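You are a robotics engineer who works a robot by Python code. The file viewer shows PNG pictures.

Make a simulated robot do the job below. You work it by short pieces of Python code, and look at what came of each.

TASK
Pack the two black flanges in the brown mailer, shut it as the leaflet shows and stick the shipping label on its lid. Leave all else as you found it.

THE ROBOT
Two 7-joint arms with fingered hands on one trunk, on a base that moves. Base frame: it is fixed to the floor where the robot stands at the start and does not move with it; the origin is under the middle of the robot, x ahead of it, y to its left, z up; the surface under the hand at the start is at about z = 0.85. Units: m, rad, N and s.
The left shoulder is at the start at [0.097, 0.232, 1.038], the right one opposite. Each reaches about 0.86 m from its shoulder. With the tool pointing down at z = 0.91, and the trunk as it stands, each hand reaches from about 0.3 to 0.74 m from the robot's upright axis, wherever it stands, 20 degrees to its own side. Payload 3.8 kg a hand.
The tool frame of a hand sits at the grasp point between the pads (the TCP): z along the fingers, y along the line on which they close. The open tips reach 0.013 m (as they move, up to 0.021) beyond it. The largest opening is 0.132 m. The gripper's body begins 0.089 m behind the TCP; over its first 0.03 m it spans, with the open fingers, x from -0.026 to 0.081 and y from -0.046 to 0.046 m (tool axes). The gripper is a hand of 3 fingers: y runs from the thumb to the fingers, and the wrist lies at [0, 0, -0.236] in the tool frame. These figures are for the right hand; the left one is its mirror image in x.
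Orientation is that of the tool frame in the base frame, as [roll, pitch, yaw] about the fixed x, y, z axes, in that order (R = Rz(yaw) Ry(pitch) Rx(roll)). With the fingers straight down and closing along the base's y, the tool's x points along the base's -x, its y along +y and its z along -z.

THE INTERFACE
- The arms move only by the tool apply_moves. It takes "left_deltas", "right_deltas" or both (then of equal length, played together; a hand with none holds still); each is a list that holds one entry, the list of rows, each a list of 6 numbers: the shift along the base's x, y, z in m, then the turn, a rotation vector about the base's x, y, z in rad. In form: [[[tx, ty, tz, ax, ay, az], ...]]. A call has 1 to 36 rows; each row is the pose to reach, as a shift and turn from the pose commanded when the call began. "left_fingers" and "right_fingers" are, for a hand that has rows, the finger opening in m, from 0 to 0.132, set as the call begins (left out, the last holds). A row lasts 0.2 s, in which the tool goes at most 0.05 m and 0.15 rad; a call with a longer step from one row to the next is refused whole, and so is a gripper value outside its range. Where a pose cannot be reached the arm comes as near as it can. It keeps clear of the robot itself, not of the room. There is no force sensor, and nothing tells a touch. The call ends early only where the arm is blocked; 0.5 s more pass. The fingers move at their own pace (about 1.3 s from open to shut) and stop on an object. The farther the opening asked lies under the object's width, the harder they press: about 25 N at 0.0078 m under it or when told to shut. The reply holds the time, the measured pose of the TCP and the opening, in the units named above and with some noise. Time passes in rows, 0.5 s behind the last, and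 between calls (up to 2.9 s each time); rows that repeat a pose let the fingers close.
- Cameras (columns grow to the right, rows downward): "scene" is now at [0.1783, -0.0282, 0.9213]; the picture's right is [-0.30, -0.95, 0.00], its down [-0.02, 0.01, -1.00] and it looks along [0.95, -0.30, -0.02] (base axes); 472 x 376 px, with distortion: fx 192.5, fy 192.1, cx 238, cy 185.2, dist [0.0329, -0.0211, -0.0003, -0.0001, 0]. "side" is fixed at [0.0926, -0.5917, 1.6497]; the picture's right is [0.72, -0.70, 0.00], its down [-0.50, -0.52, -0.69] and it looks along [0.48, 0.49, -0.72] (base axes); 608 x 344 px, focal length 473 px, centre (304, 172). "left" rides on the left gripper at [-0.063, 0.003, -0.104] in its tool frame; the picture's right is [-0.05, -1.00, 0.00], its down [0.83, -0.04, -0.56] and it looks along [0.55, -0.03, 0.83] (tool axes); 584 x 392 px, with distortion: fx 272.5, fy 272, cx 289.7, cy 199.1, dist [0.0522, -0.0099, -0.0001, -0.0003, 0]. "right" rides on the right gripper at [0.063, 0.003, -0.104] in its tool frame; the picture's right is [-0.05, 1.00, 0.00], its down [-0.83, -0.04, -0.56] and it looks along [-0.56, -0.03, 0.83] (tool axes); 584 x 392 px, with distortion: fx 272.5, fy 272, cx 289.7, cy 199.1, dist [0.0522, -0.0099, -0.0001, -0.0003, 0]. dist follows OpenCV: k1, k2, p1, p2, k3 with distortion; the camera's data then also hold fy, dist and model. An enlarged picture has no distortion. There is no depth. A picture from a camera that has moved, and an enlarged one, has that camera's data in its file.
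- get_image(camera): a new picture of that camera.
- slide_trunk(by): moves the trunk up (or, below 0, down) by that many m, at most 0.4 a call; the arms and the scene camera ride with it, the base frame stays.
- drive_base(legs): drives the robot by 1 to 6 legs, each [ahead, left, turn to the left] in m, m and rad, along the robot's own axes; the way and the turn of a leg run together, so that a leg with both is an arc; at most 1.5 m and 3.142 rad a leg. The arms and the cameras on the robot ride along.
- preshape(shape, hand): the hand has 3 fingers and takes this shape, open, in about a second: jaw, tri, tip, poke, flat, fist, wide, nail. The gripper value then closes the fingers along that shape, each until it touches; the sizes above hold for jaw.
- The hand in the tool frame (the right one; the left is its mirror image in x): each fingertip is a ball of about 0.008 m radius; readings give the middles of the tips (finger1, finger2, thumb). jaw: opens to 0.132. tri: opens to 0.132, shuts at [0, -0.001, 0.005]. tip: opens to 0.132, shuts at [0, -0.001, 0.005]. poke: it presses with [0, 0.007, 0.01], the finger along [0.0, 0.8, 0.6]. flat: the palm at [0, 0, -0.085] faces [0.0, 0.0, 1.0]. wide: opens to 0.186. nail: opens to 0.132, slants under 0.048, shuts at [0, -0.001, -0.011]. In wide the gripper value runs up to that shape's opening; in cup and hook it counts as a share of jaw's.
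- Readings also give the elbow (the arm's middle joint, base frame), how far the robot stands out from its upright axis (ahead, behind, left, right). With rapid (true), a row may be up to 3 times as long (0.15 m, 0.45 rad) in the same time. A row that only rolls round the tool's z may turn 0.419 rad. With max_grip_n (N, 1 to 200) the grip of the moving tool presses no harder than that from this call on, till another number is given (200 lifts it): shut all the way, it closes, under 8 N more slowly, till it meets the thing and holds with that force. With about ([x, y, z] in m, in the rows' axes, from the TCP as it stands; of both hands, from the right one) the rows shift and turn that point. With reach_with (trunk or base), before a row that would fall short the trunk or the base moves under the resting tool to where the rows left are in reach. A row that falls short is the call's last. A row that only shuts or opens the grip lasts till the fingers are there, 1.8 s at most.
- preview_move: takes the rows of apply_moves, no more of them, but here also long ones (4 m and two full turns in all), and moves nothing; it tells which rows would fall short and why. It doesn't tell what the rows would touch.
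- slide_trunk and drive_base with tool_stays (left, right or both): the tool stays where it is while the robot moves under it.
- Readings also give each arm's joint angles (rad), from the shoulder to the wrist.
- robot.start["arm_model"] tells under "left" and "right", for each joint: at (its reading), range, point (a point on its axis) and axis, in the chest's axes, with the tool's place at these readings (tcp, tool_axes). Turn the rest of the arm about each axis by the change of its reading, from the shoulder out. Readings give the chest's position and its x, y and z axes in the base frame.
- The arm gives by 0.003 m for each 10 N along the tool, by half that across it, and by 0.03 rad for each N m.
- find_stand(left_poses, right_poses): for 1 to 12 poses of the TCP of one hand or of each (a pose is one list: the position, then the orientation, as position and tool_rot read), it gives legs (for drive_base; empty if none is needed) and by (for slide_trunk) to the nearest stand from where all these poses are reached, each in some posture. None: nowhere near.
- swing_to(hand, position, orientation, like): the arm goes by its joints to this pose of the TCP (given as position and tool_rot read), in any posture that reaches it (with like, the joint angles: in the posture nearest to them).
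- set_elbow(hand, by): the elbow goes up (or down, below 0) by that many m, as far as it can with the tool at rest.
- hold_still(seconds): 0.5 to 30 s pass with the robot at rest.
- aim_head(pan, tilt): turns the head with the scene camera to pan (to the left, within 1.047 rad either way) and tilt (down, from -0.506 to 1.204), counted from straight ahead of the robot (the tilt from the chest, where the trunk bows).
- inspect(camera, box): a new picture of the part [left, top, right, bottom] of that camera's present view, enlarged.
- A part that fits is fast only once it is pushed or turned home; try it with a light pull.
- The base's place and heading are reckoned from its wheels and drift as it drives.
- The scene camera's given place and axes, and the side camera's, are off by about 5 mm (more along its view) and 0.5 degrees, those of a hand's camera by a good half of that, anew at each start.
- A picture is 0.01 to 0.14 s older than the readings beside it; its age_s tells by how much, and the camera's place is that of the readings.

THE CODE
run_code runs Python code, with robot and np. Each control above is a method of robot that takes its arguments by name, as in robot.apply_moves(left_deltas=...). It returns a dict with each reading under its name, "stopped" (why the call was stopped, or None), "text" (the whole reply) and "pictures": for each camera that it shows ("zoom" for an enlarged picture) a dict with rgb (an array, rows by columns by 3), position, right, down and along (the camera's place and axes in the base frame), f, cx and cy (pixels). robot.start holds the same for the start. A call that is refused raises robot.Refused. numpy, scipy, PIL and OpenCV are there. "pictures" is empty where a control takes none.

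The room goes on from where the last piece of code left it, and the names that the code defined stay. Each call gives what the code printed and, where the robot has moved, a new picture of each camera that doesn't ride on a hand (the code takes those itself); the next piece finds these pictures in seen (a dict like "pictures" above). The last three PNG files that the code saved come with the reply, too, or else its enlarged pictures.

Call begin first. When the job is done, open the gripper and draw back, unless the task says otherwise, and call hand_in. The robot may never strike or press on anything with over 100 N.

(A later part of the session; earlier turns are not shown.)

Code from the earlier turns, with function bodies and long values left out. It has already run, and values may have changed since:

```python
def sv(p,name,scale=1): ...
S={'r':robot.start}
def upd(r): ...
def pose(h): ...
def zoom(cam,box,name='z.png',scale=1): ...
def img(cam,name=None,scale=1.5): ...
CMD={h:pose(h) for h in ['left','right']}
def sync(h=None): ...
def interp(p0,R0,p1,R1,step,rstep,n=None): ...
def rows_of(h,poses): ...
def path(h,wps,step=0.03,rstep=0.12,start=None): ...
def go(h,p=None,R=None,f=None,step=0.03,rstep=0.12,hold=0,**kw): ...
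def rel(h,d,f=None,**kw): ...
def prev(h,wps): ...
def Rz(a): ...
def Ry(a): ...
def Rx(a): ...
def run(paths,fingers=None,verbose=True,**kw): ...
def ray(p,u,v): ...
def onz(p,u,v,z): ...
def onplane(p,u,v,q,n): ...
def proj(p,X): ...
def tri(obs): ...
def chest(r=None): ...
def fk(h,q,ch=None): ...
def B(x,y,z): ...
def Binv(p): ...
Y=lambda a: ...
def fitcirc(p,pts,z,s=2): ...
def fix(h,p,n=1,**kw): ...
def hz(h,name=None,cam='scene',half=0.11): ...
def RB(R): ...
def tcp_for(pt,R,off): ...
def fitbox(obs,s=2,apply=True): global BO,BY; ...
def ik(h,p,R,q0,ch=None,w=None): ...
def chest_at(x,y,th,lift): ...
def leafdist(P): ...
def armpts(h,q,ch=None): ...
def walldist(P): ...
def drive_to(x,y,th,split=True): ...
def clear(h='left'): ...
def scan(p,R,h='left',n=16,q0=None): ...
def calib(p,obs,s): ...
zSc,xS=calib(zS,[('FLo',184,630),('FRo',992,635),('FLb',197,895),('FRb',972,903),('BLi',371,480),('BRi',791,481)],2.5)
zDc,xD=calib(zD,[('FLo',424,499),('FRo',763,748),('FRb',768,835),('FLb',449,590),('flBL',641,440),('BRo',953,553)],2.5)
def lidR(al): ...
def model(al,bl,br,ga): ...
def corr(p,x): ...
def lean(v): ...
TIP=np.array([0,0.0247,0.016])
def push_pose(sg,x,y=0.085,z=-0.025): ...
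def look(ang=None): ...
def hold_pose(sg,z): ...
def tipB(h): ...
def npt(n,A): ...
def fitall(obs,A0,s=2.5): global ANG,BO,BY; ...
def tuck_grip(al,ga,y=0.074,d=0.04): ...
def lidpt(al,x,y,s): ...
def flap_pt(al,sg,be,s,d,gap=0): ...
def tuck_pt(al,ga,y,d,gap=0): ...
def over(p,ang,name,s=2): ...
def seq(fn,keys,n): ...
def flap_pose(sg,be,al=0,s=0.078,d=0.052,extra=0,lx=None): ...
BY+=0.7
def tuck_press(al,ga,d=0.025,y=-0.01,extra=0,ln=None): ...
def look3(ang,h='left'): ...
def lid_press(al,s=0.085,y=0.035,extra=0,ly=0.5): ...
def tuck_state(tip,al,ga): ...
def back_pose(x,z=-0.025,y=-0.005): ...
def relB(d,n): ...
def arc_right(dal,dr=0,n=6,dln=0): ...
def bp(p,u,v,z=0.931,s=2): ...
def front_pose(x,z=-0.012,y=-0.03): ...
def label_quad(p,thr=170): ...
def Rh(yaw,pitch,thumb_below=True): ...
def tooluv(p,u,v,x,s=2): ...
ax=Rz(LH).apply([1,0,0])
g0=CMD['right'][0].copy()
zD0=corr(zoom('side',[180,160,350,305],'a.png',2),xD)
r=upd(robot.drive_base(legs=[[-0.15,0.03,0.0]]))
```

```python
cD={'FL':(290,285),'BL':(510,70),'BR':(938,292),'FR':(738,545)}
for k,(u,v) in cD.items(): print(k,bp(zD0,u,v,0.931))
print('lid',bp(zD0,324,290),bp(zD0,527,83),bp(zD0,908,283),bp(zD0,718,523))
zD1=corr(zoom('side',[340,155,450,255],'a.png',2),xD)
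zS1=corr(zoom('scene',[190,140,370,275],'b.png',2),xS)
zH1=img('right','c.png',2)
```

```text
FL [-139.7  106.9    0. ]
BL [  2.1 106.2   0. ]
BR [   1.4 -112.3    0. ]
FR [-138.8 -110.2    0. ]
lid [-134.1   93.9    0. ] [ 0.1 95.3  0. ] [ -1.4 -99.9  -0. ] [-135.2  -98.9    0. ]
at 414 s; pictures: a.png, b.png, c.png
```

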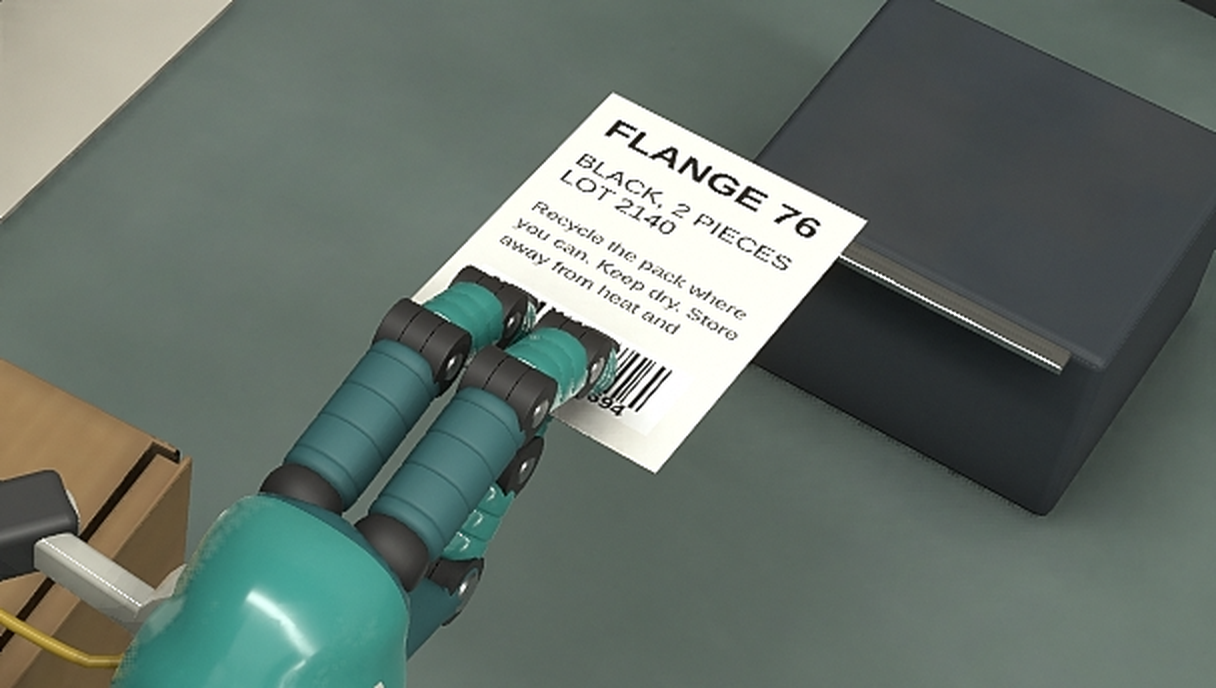

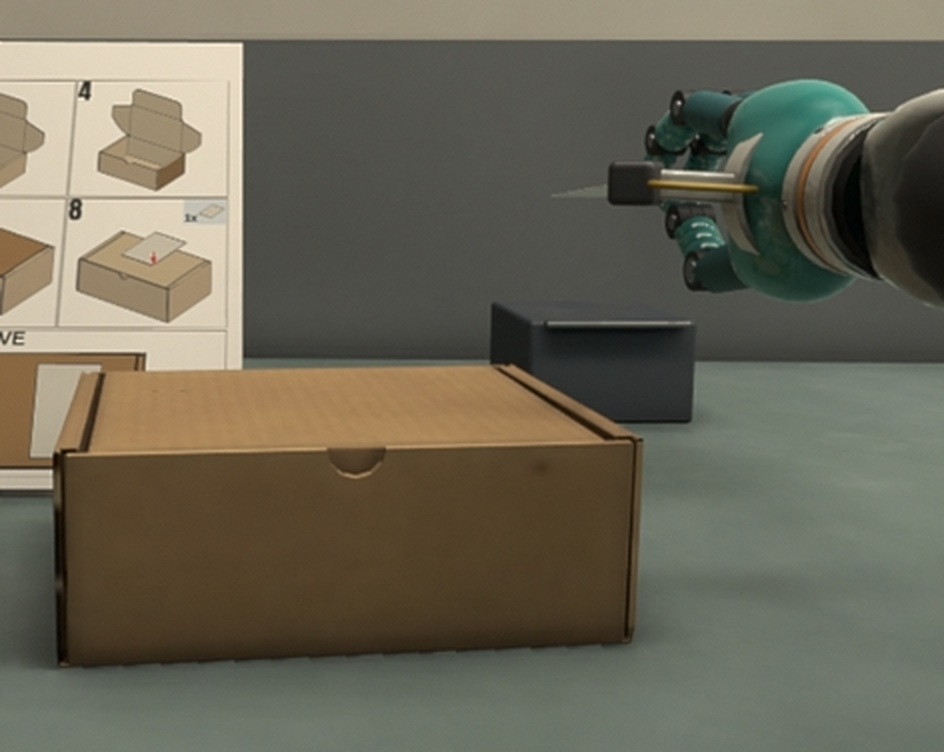

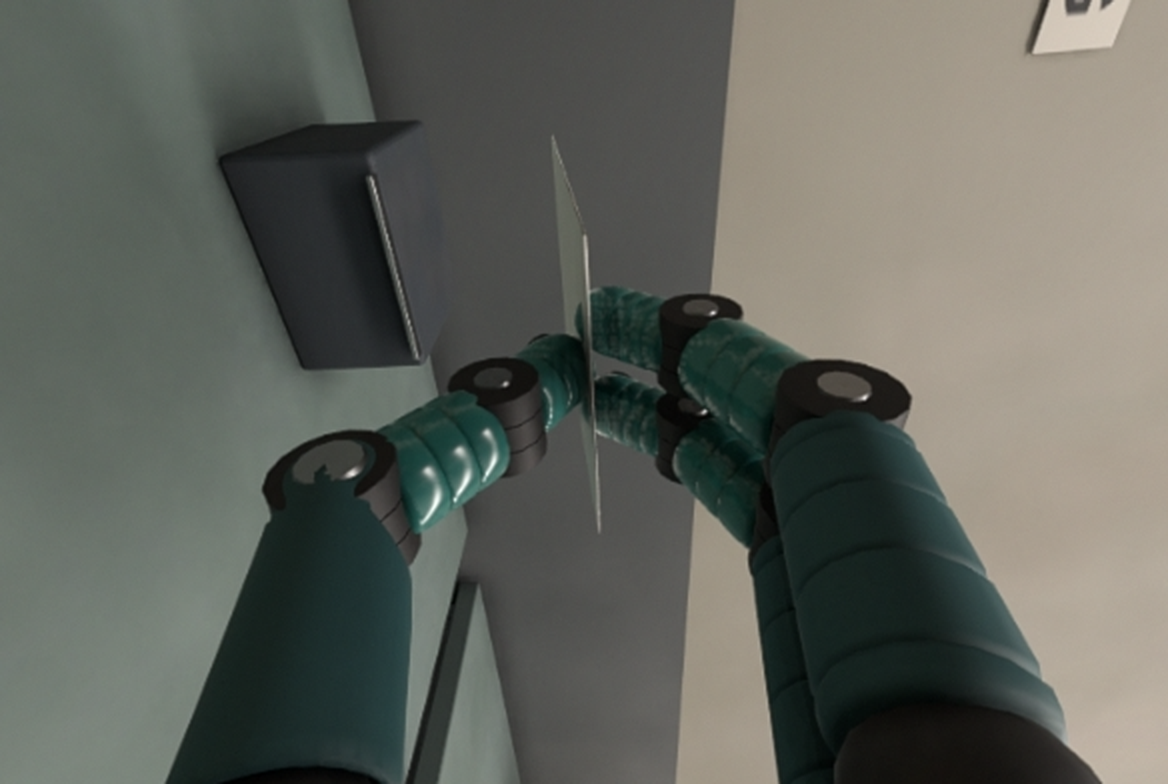

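```python
P,R=pose('right')
def toolz(p,u,v,z,s=2):
    P,R=pose('right'); o,d=ray(p,u/s,v/s); o=R.inv().apply(o-P); d=R.inv().apply(d); t=(z-o[2])/d[2]; return (o+t*d).round(4)
print('far L',toolz(zH1,552-3,136-8,0.105),'near L',toolz(zH1,584-3,236-8,-0.009),'near R',toolz(zH1,599-3,532-8,-0.009))
def tooly(p,u,v,y,s=2):
    P,R=pose('right'); o,d=ray(p,u/s,v/s); o=R.inv().apply(o-P); d=R.inv().apply(d); t=(y-o[1])/d[1]; return (o+t*d).round(4)
print('side: BL',tooly(zD1,612,93,-0.008),'BR',tooly(zD1,868,221,-0.008),'FR',tooly(zD1,656,473,0.001))
X,e=tri([(zD1,306,46.5),(zS1,551/2,196/2)]); print('tri BL',R.inv().apply(X-P).round(4),e)
for k,(u,v) in {'FL':(55,449),'FR':(643,438),'BL':(83,372),'BR':(515,364)}.items():
    X,e=tri([(zD0,cD[k][0]/2,cD[k][1]/2),(zS1,u/2,v/2)]); print(k,(Binv(X)*1000).round(1),e)
FAR=np.array([-0.001,-0.008,0.105])
def lay_pose(h,pitch=18,x=-0.0115,y=-0.0224,yaw=0):
    R=Rh(BY+yaw,pitch); return tcp_for(B(x,y,h),R,FAR),R
def hold_pose(x,y,z,ln=25,ly=0):
    R=RB(Rx(-ly)*Ry(-ln)*Y(90)); return tcp_for(B(x,y,z),R,TIP),R
qr=np.array(S['r']['right_joint angles']); ql=np.array(S['r']['left_joint angles'])
q,e=ik('right',*lay_pose(0),qr); o=fk('right',q); print(q.round(2),e,o[2][3].round(2),o[2][5].round(2))
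for ln in (20,25,30,35):
    q,e=ik('left',*hold_pose(-0.022,-0.022,0.012,ln),ql); o=fk('left',q); print(ln,q.round(2),round(e,4),o[2][3].round(2),o[2][5].round(2))
```

```text
far L [ 0.0337 -0.0094  0.105 ] near L [ 0.0331  0.0014 -0.009 ] near R [-0.0396  0.0014 -0.009 ]
side: BL [ 0.0329 -0.008   0.107 ] BR [-0.0433 -0.008   0.1077] FR [-0.0422  0.001  -0.005 ]
tri BL [ 0.034  -0.0124  0.1107] [0.5, 0.5]
FL [-138.4  109.3   -2. ] [0.9, 0.9]
FR [-138.1 -110.    -2.4] [0.6, 0.6]
BL [  5.  109.5  -3.8] [0.8, 0.8]
BR [   3.3 -111.4   -2.7] [0.1, 0.1]
[ 1.4   0.8  -1.18  2.08  0.01 -1.46  1.5 ] 4.446094193177118e-06 [ 0.16 -0.51  1.04] [ 0.16 -0.22  1.04]
20 [ 2.09  0.05 -1.67  0.19 -1.36  1.3   0.7 ] 0.022 [ 0.12 -0.05  1.17] [ 0.4  -0.16  1.19]
25 [ 2.2   0.2  -2.    0.59 -1.16  1.12  0.92] 0.0 [ 0.13 -0.02  1.21] [ 0.38 -0.17  1.18]
30 [ 2.25  0.27 -2.02  0.81 -1.28  1.02  1.11] 0.0 [ 0.12 -0.    1.23] [ 0.36 -0.17  1.17]
35 [ 2.27  0.31 -2.02  0.96 -1.44  0.97  1.29] 0.0 [0.12 0.01 1.24] [ 0.34 -0.17  1.16]
at 414 s; pictures: none, as the robot has not moved
```

```python
FAR=np.array([-0.004,-0.009,0.107])
run({'left':path('left',[hold_pose(-0.06,0.12,0.11,28)],0.03)})
pl_,Rl_=lay_pose(0.06)
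w=[([0.42,-0.27,1.04],Rh(BY,8)),(pl_,Rl_),lay_pose(0.025)]
run({'right':path('right',w,0.02)})
print(S['r']['right_elbow'],S['r']['right_fingertips'])
zD1=corr(zoom('side',[180,140,350,305],'a.png',2),xD)
zH1=img('right','b.png',2); zL1=img('left','c.png',2)
```

```text
left at [ 0.4096 -0.015   1.0674] err mm [-1.8 -1.8  0.7] rot err [-0.001  0.003 -0.001] open 0.0 q [2.377, 0.813, -1.873, 1.396, -1.415, 1.145, 1.152]
right at [ 0.3786 -0.1613  0.9966] err mm [-0.4  1.2 -1. ] rot err [ 0.001 -0.004  0.   ] open 0.0 q [1.47, 0.812, -1.178, 2.108, 0.077, -1.491, 1.497]
[0.1696, -0.5085, 1.0613] [[0.0125, 0.006, 0.005], [-0.0122, 0.0061, 0.0047], [0.0001, -0.0065, 0.0035]]
at 420 s; pictures: scene, side, a.png, b.png, c.png
```

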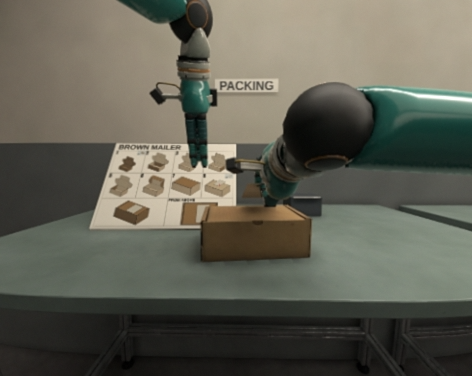

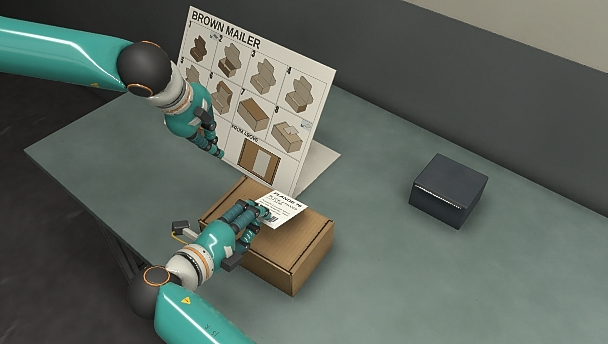

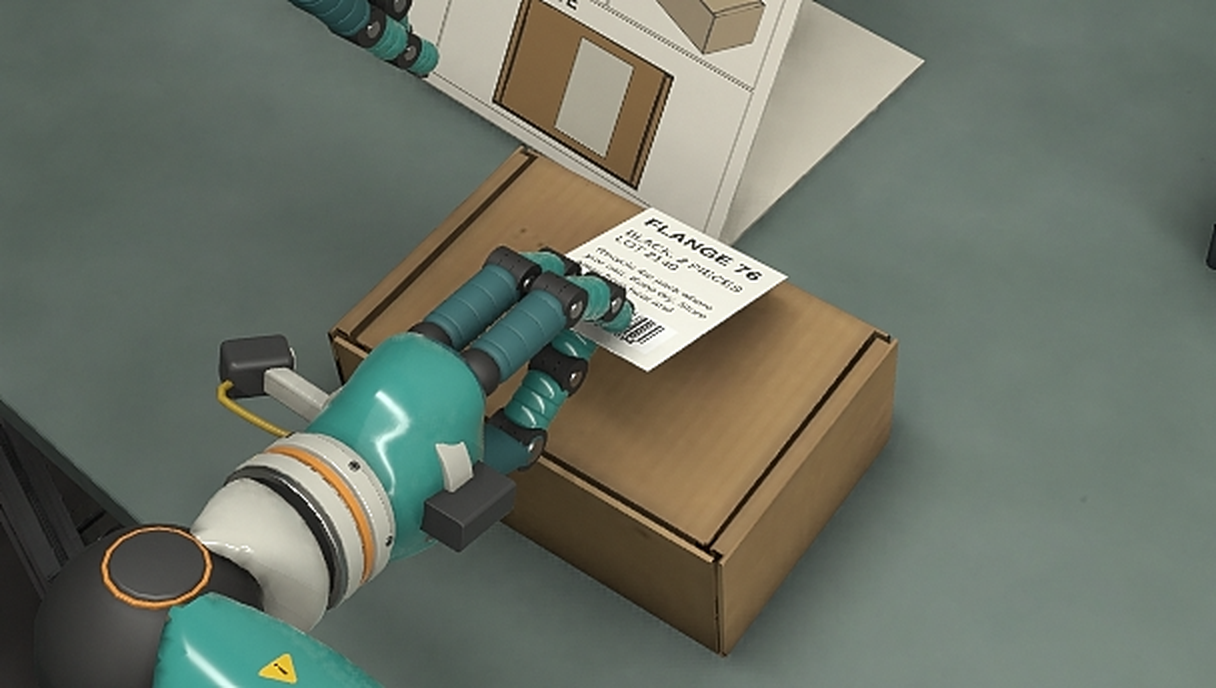

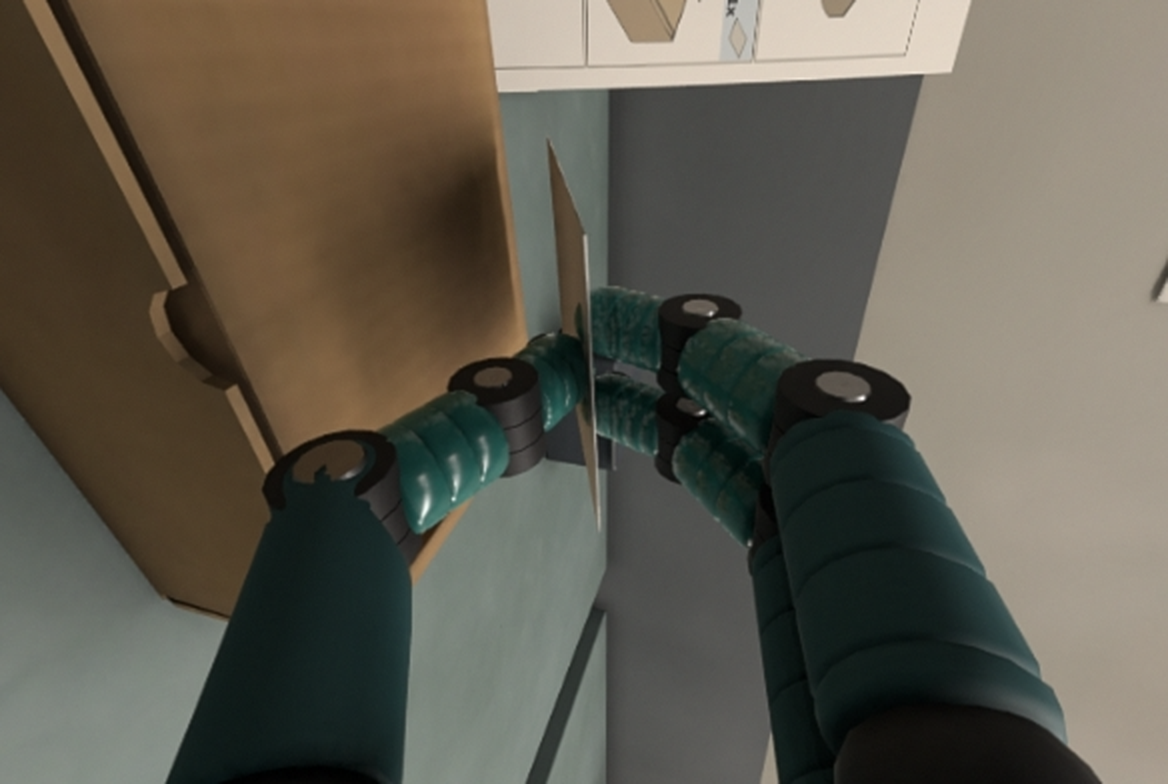

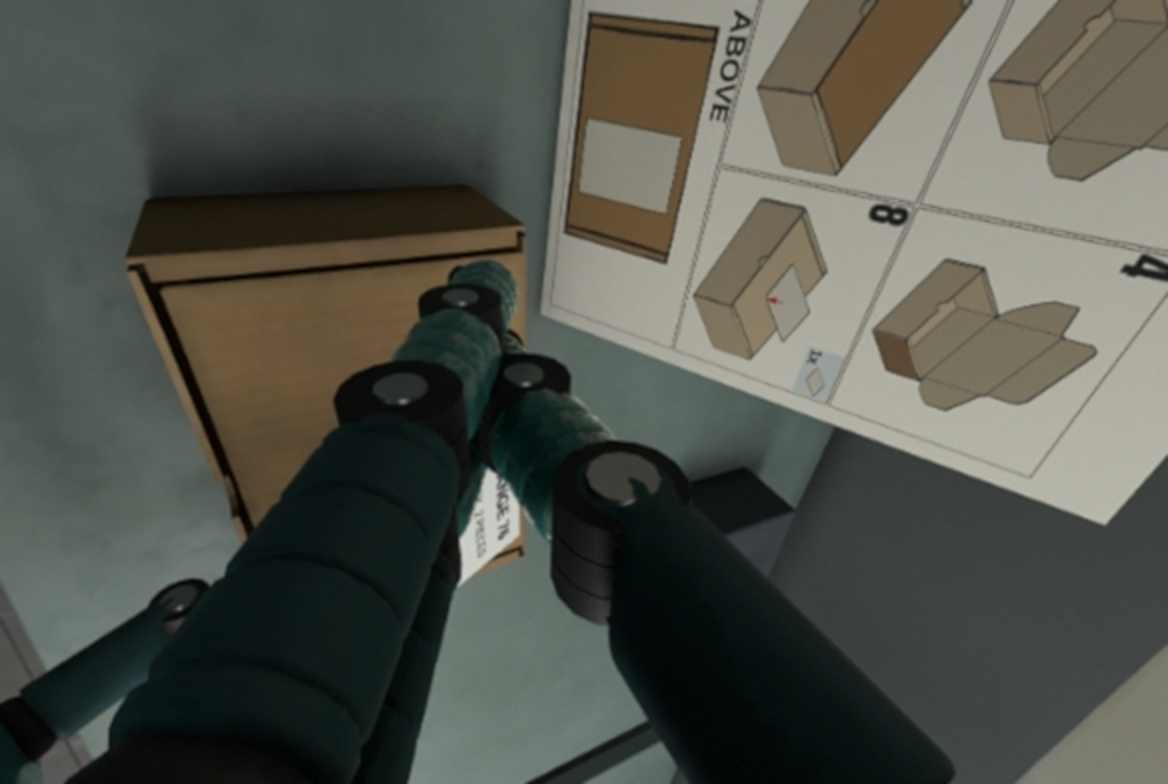

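```python
X,e=tri([(zD1,651/2,207/2),(zH1,(548-3)/2,(139-8)/2)]); print('BL',(Binv(X)*1000).round(1),e)
z=X[2]
print(bp(zD1,651,207,z),bp(zD1,789,277,z))
X2,e=tri([(zD1,648/2,372/2),(zH1,(599-3)/2,(529-8)/2)]); print('FR',(Binv(X2)*1000).round(1),e)
print('box',bp(zD1,330,333),bp(zD1,523,146),bp(zD1,899,341),bp(zD1,724,563))
print('notch by hand cam',bp(zH1,170-3,289-8),bp(zH1,224-3,391-8))
go('right',*lay_pose(0.008),step=0.006)
zD2=corr(zoom('side',[230,165,345,275],'a.png',2),xD)
zH2=img('right','b.png',2)
```

```text
BL [-9.8 17.6 20.5] [0.1, 0.1]
[-9.7 17.7 20.5] [ -9.2 -59.4  20.5]
FR [-115.2  -58.4   67.4] [0.1, 0.1]
box [-139.   106.7    0. ] [  1.8 105.3   0. ] [   1.1 -113.     0. ] [-138.7 -111.     0. ]
notch by hand cam [-143.9   12.7    0. ] [-143.5   -8.6    0. ]
right at [ 0.3786 -0.163   0.9815] err mm [-0.4 -0.5  0.9] rot err [ 0.003 -0.003  0.   ] open 0.0 q [1.438, 0.805, -1.192, 2.096, 0.038, -1.475, 1.51]
at 421 s; pictures: scene, side, a.png, b.png
```

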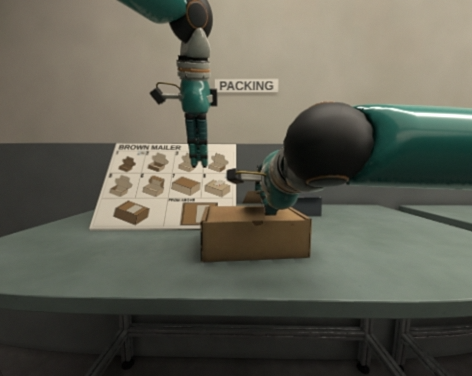

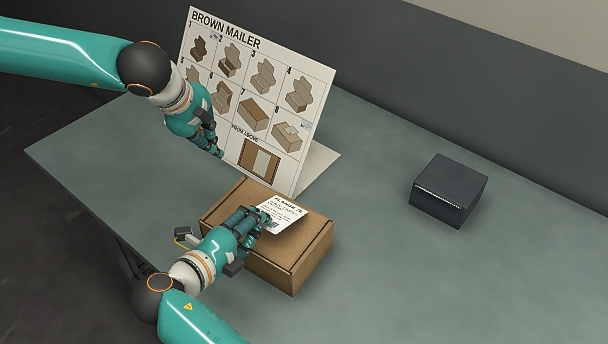

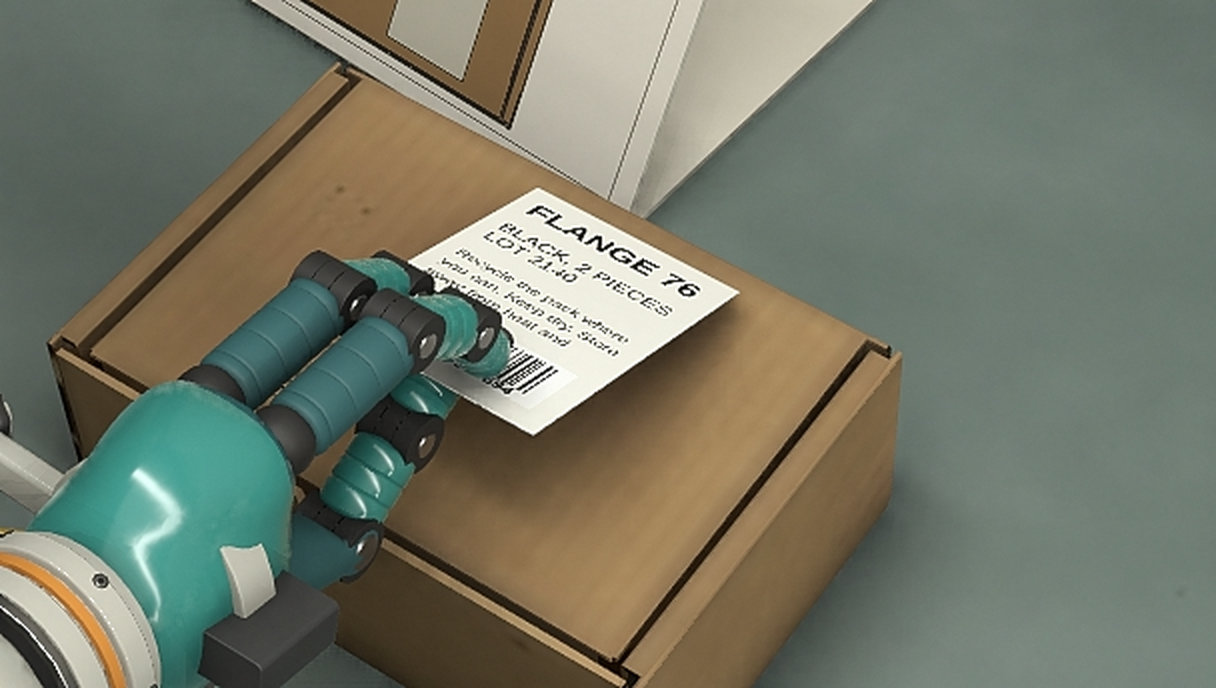

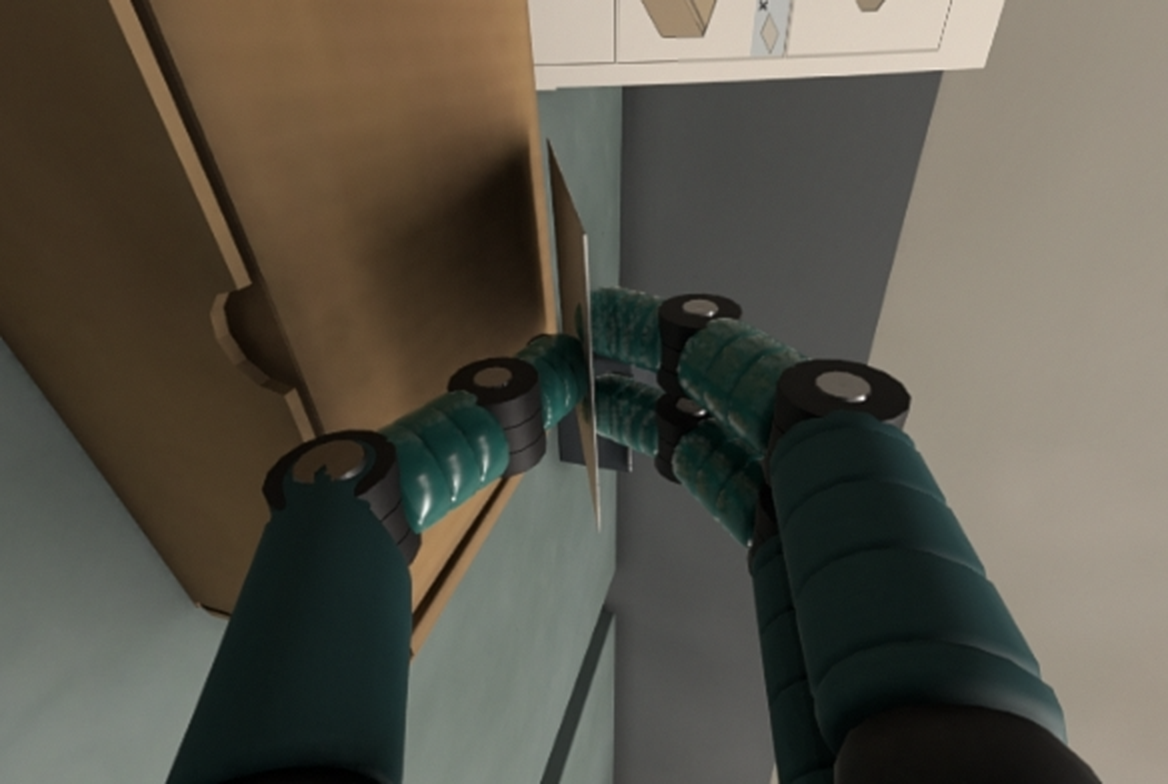

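```python
go('right',*lay_pose(0.003,x=-0.012),step=0.003)
zH2=zoom('right',[225,45,345,150],'a.png',1.5)
go('right',*lay_pose(0.000,x=-0.012),step=0.002)
zH3=zoom('right',[225,45,345,150],'b.png',1.5)
zD2=corr(zoom('side',[230,165,345,275],'c.png',2),xD)
```

```text
right at [ 0.3786 -0.1624  0.9771] err mm [0.1 0.2 1.5] rot err [ 0.005 -0.002  0.002] open 0.0 q [1.429, 0.801, -1.196, 2.091, 0.026, -1.47, 1.511]
right at [ 0.3793 -0.1619  0.9731] err mm [0.8 0.7 0.5] rot err [ 0.001 -0.002 -0.001] open 0.0 q [1.422, 0.799, -1.199, 2.086, 0.017, -1.464, 1.515]
at 423 s; pictures: scene, side, a.png, b.png, c.png
```

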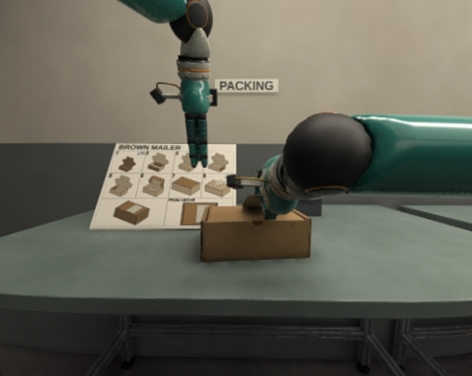

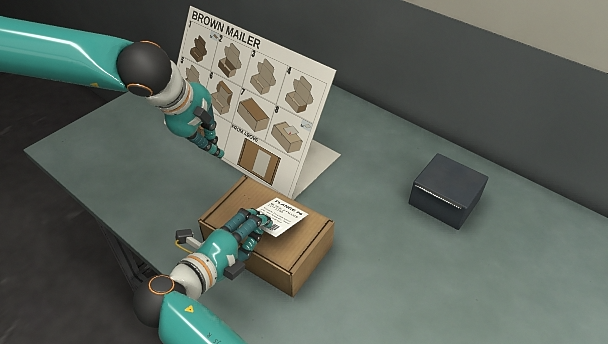

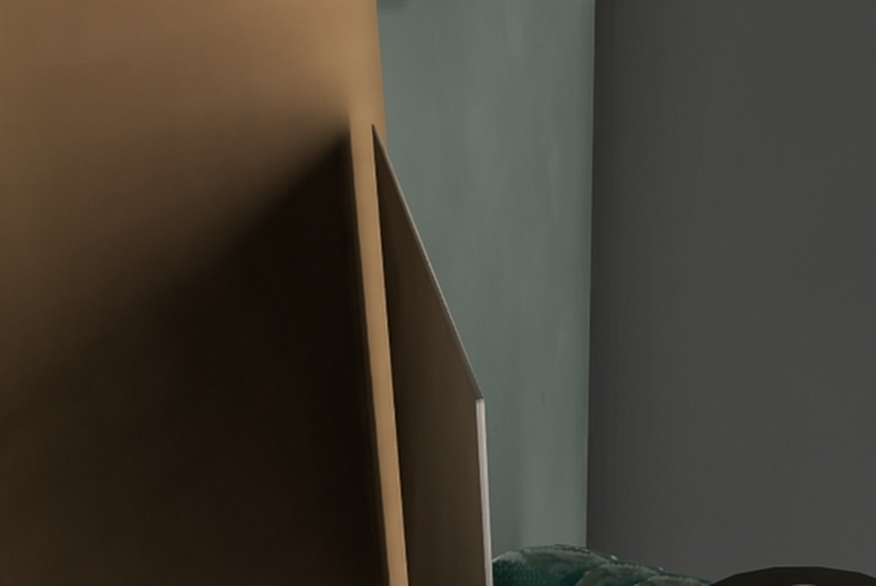

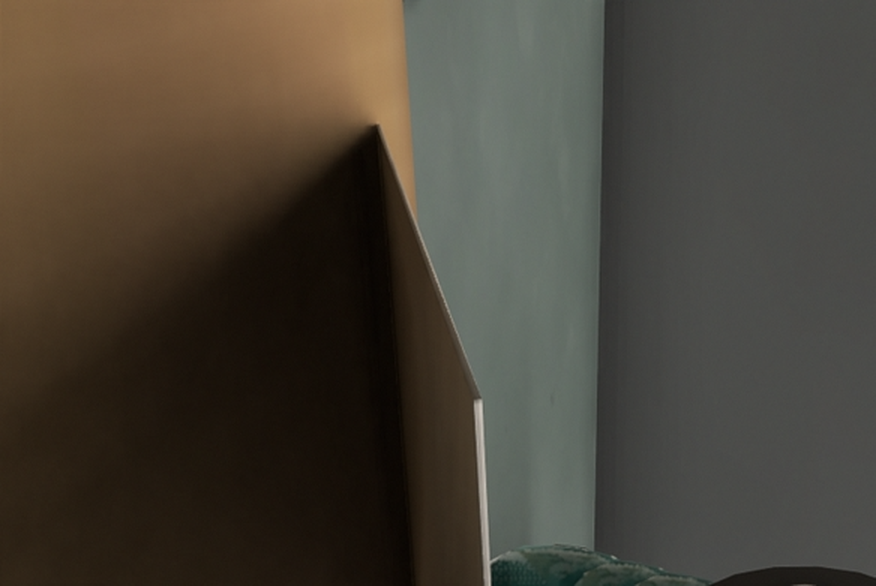

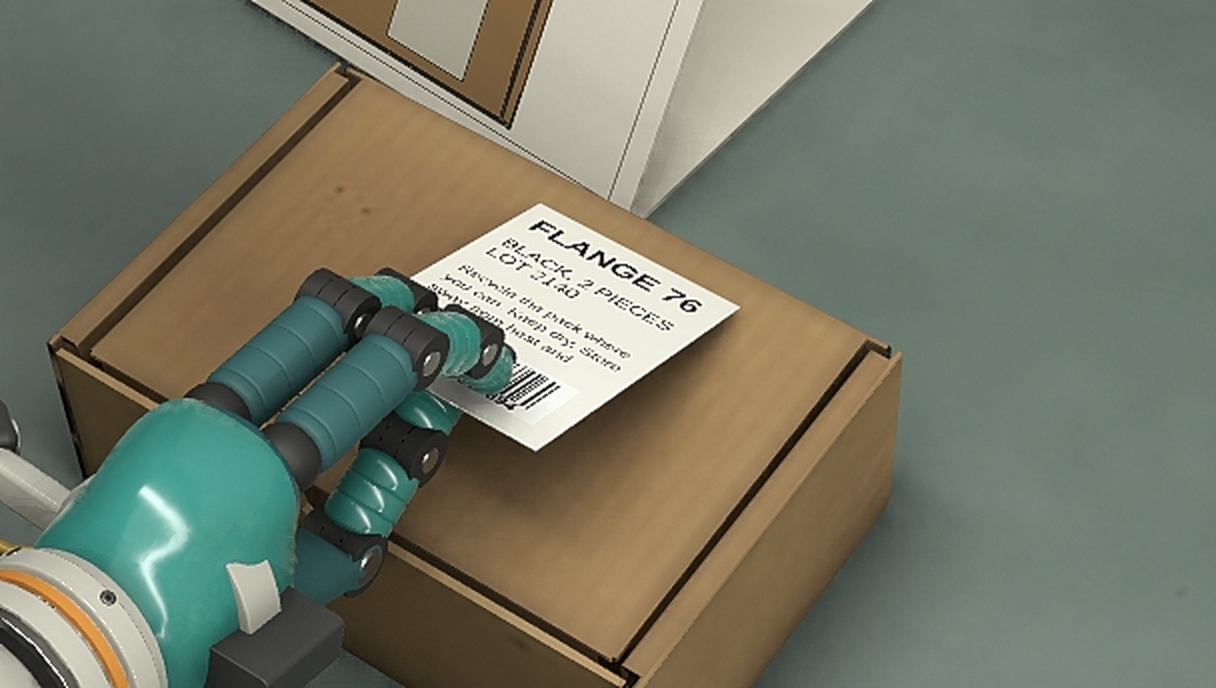

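```python
print('box',bp(zD2,49,342),bp(zD2,338,62),bp(zD2,903,354),'label',bp(zD2,541,204),bp(zD2,741,307))
w=[hold_pose(-0.024,0.05,0.07,28),hold_pose(-0.024,-0.021,0.045,28),hold_pose(-0.026,-0.021,0.025,28)]
run({'left':path('left',w,0.015)})
print(tipB('left'))
zH3=img('right','a.png',2); zL=img('left','b.png',2)
zD3=corr(zoom('side',[200,120,345,275],'c.png',2),xD)
```

```text
box [-138.9  107.3    0. ] [  1.7 106.    0. ] [   1.4 -112.6    0. ] label [-11.1  14.    0. ] [-10.7 -61.5   0. ]
left at [ 0.4751 -0.1437  0.9804] err mm [-0.8 -0.6 -1.3] rot err [-0.004  0.004  0.003] open 0.0 q [2.203, 0.288, -1.841, 0.764, -1.393, 1.136, 1.066]
[-0.02700229 -0.0215018   0.02375025]
at 426 s; pictures: scene, side, a.png, b.png, c.png
```

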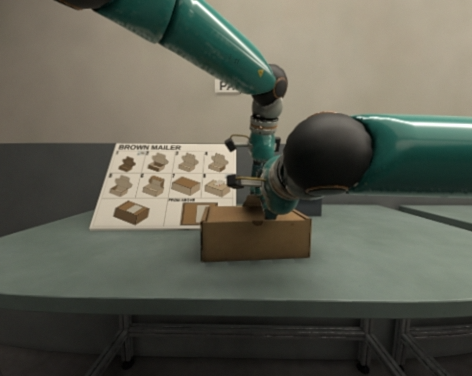

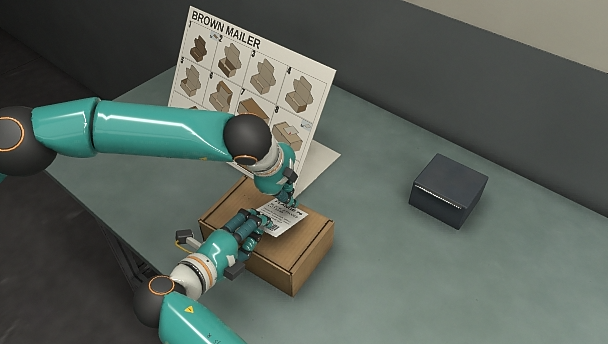

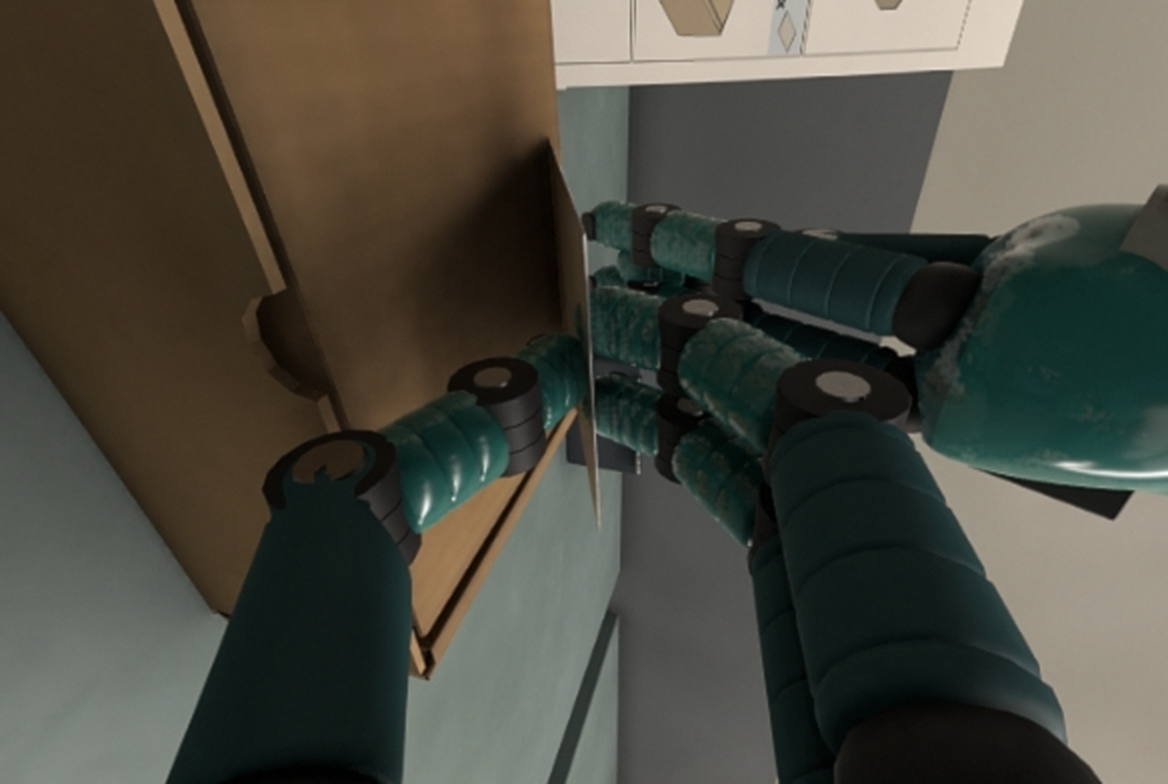

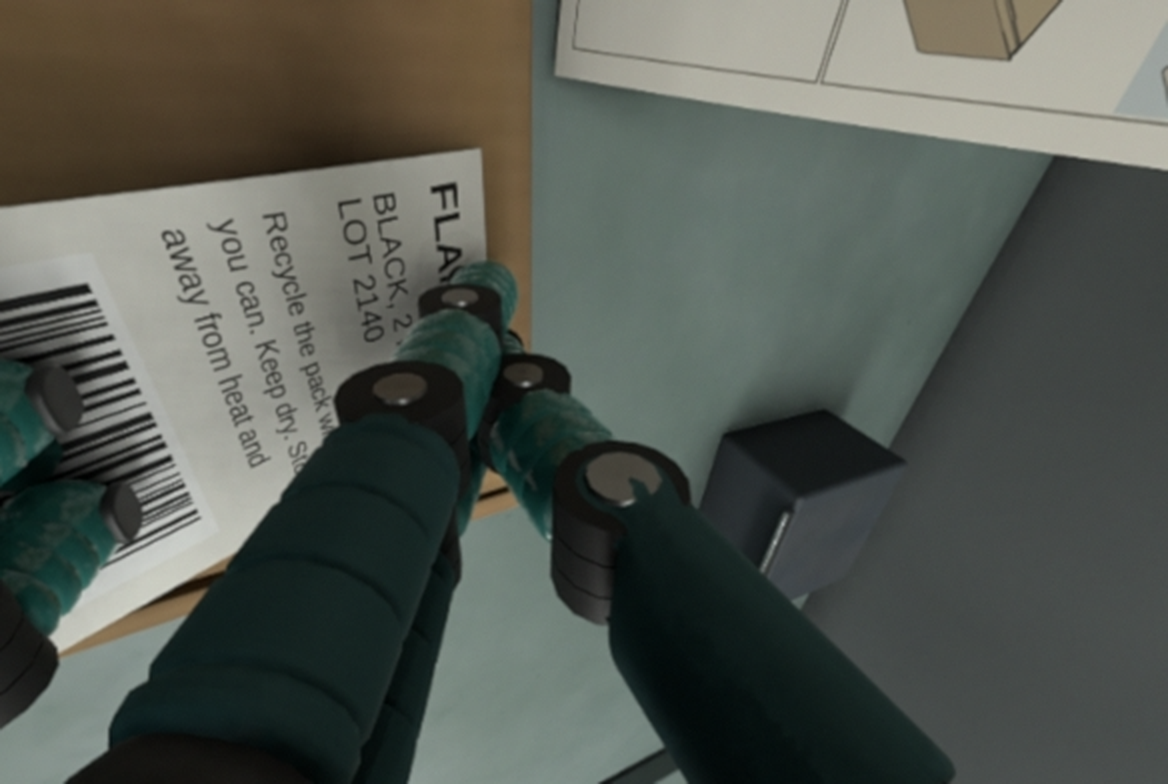

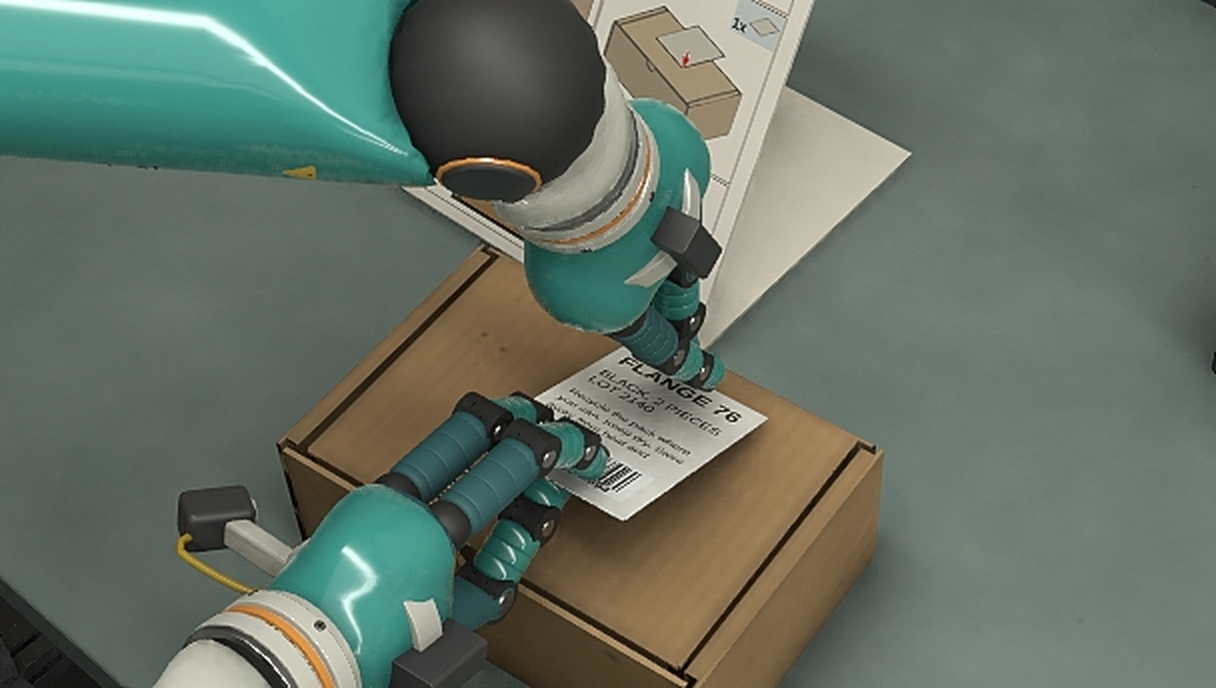

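```python
run({'left':path('left',[hold_pose(-0.019,-0.022,0.019,28),hold_pose(-0.019,-0.022,0.0135,28)],0.003)})
print(tipB('left'))
zH2=zoom('right',[235,55,355,160],'a.png',1.5)
run({'left':path('left',[hold_pose(-0.019,-0.022,0.011,28)],0.0015)})
print(tipB('left'))
zH3=zoom('right',[235,55,355,160],'b.png',1.5); zL=img('left','c.png',2)
```

```text
left at [ 0.4827 -0.144   0.9695] err mm [-0.2 -1.4 -0.7] rot err [-0.004  0.004  0.003] open 0.0 q [2.175, 0.255, -1.838, 0.693, -1.393, 1.129, 1.03]
[-0.01965827 -0.02348053  0.01285025]
left at [ 0.4839 -0.1422  0.9684] err mm [1.  0.4 0.7] rot err [-0.004  0.004  0.003] open 0.0 q [2.171, 0.253, -1.84, 0.693, -1.395, 1.126, 1.033]
[-0.01808882 -0.02199164  0.01175025]
at 428 s; pictures: scene, side, a.png, b.png, c.png
```

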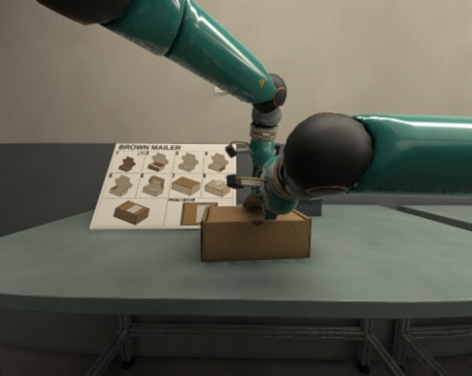

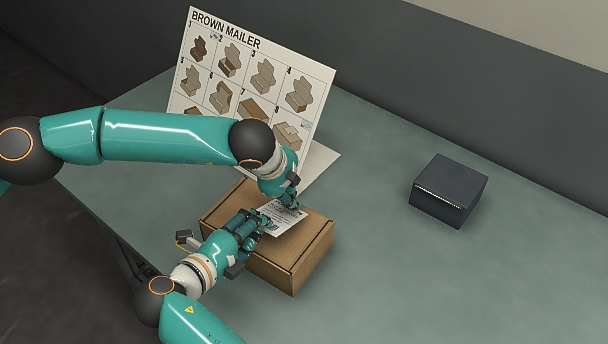

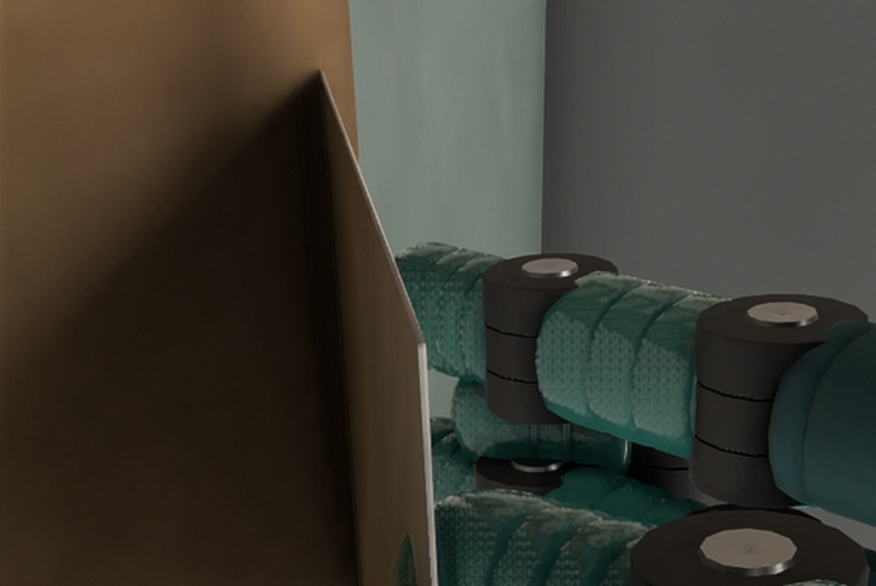

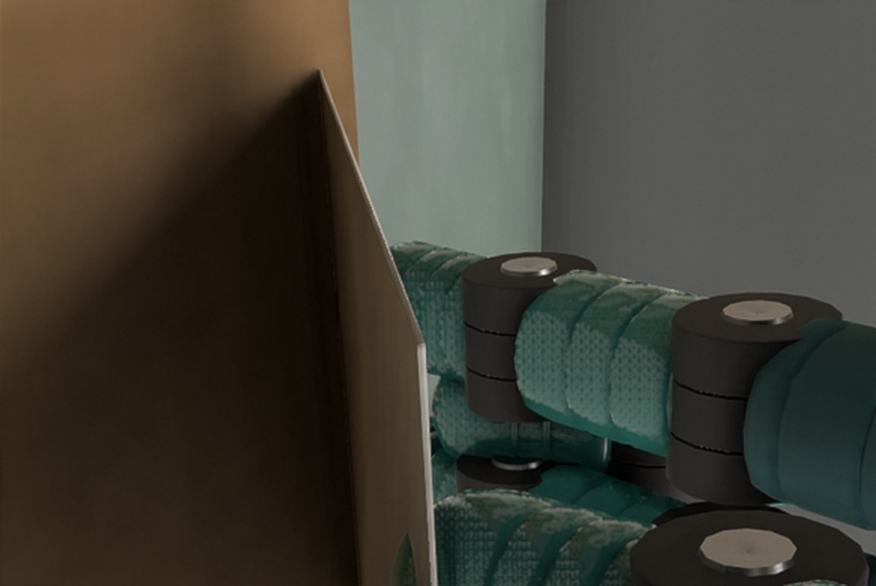

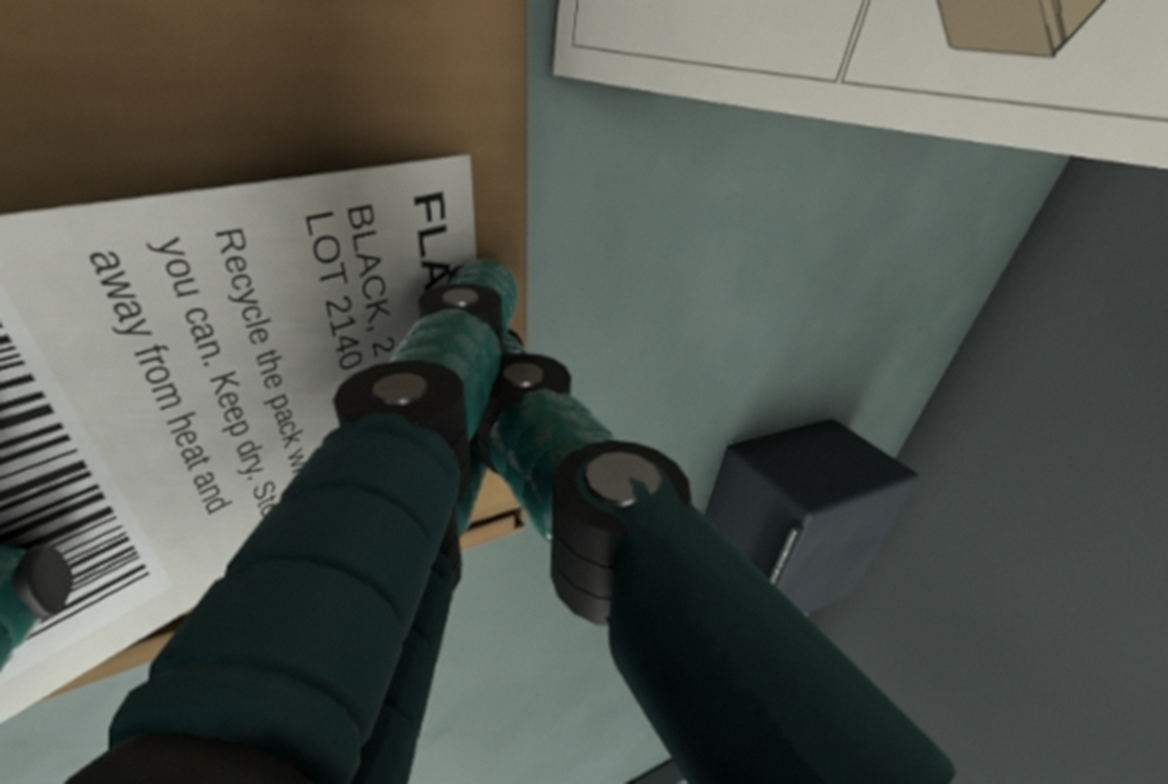

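```python
run({'left':path('left',[hold_pose(-0.019,-0.022,0.009,28)],0.001)})
print(tipB('left'),S['r']['left_fingertips'])
zH3=zoom('right',[235,55,355,160],'a.png',1.5); zL=zoom('left',[180,60,300,180],'b.png',1.5)
zD3=corr(zoom('side',[250,170,330,250],'c.png',2),xD)
```

```text
left at [ 0.4839 -0.1422  0.9679] err mm [1.  0.4 2.2] rot err [-0.004  0.002  0.003] open 0.0 q [2.169, 0.253, -1.84, 0.695, -1.396, 1.124, 1.033]
[-0.01803749 -0.02199157  0.01122144] [[-0.0122, 0.0216, 0.0157], [0.0129, 0.0224, 0.0155], [-0.0009, 0.0215, 0.0025]]
at 428 s; pictures: scene, side, a.png, b.png, c.png
```

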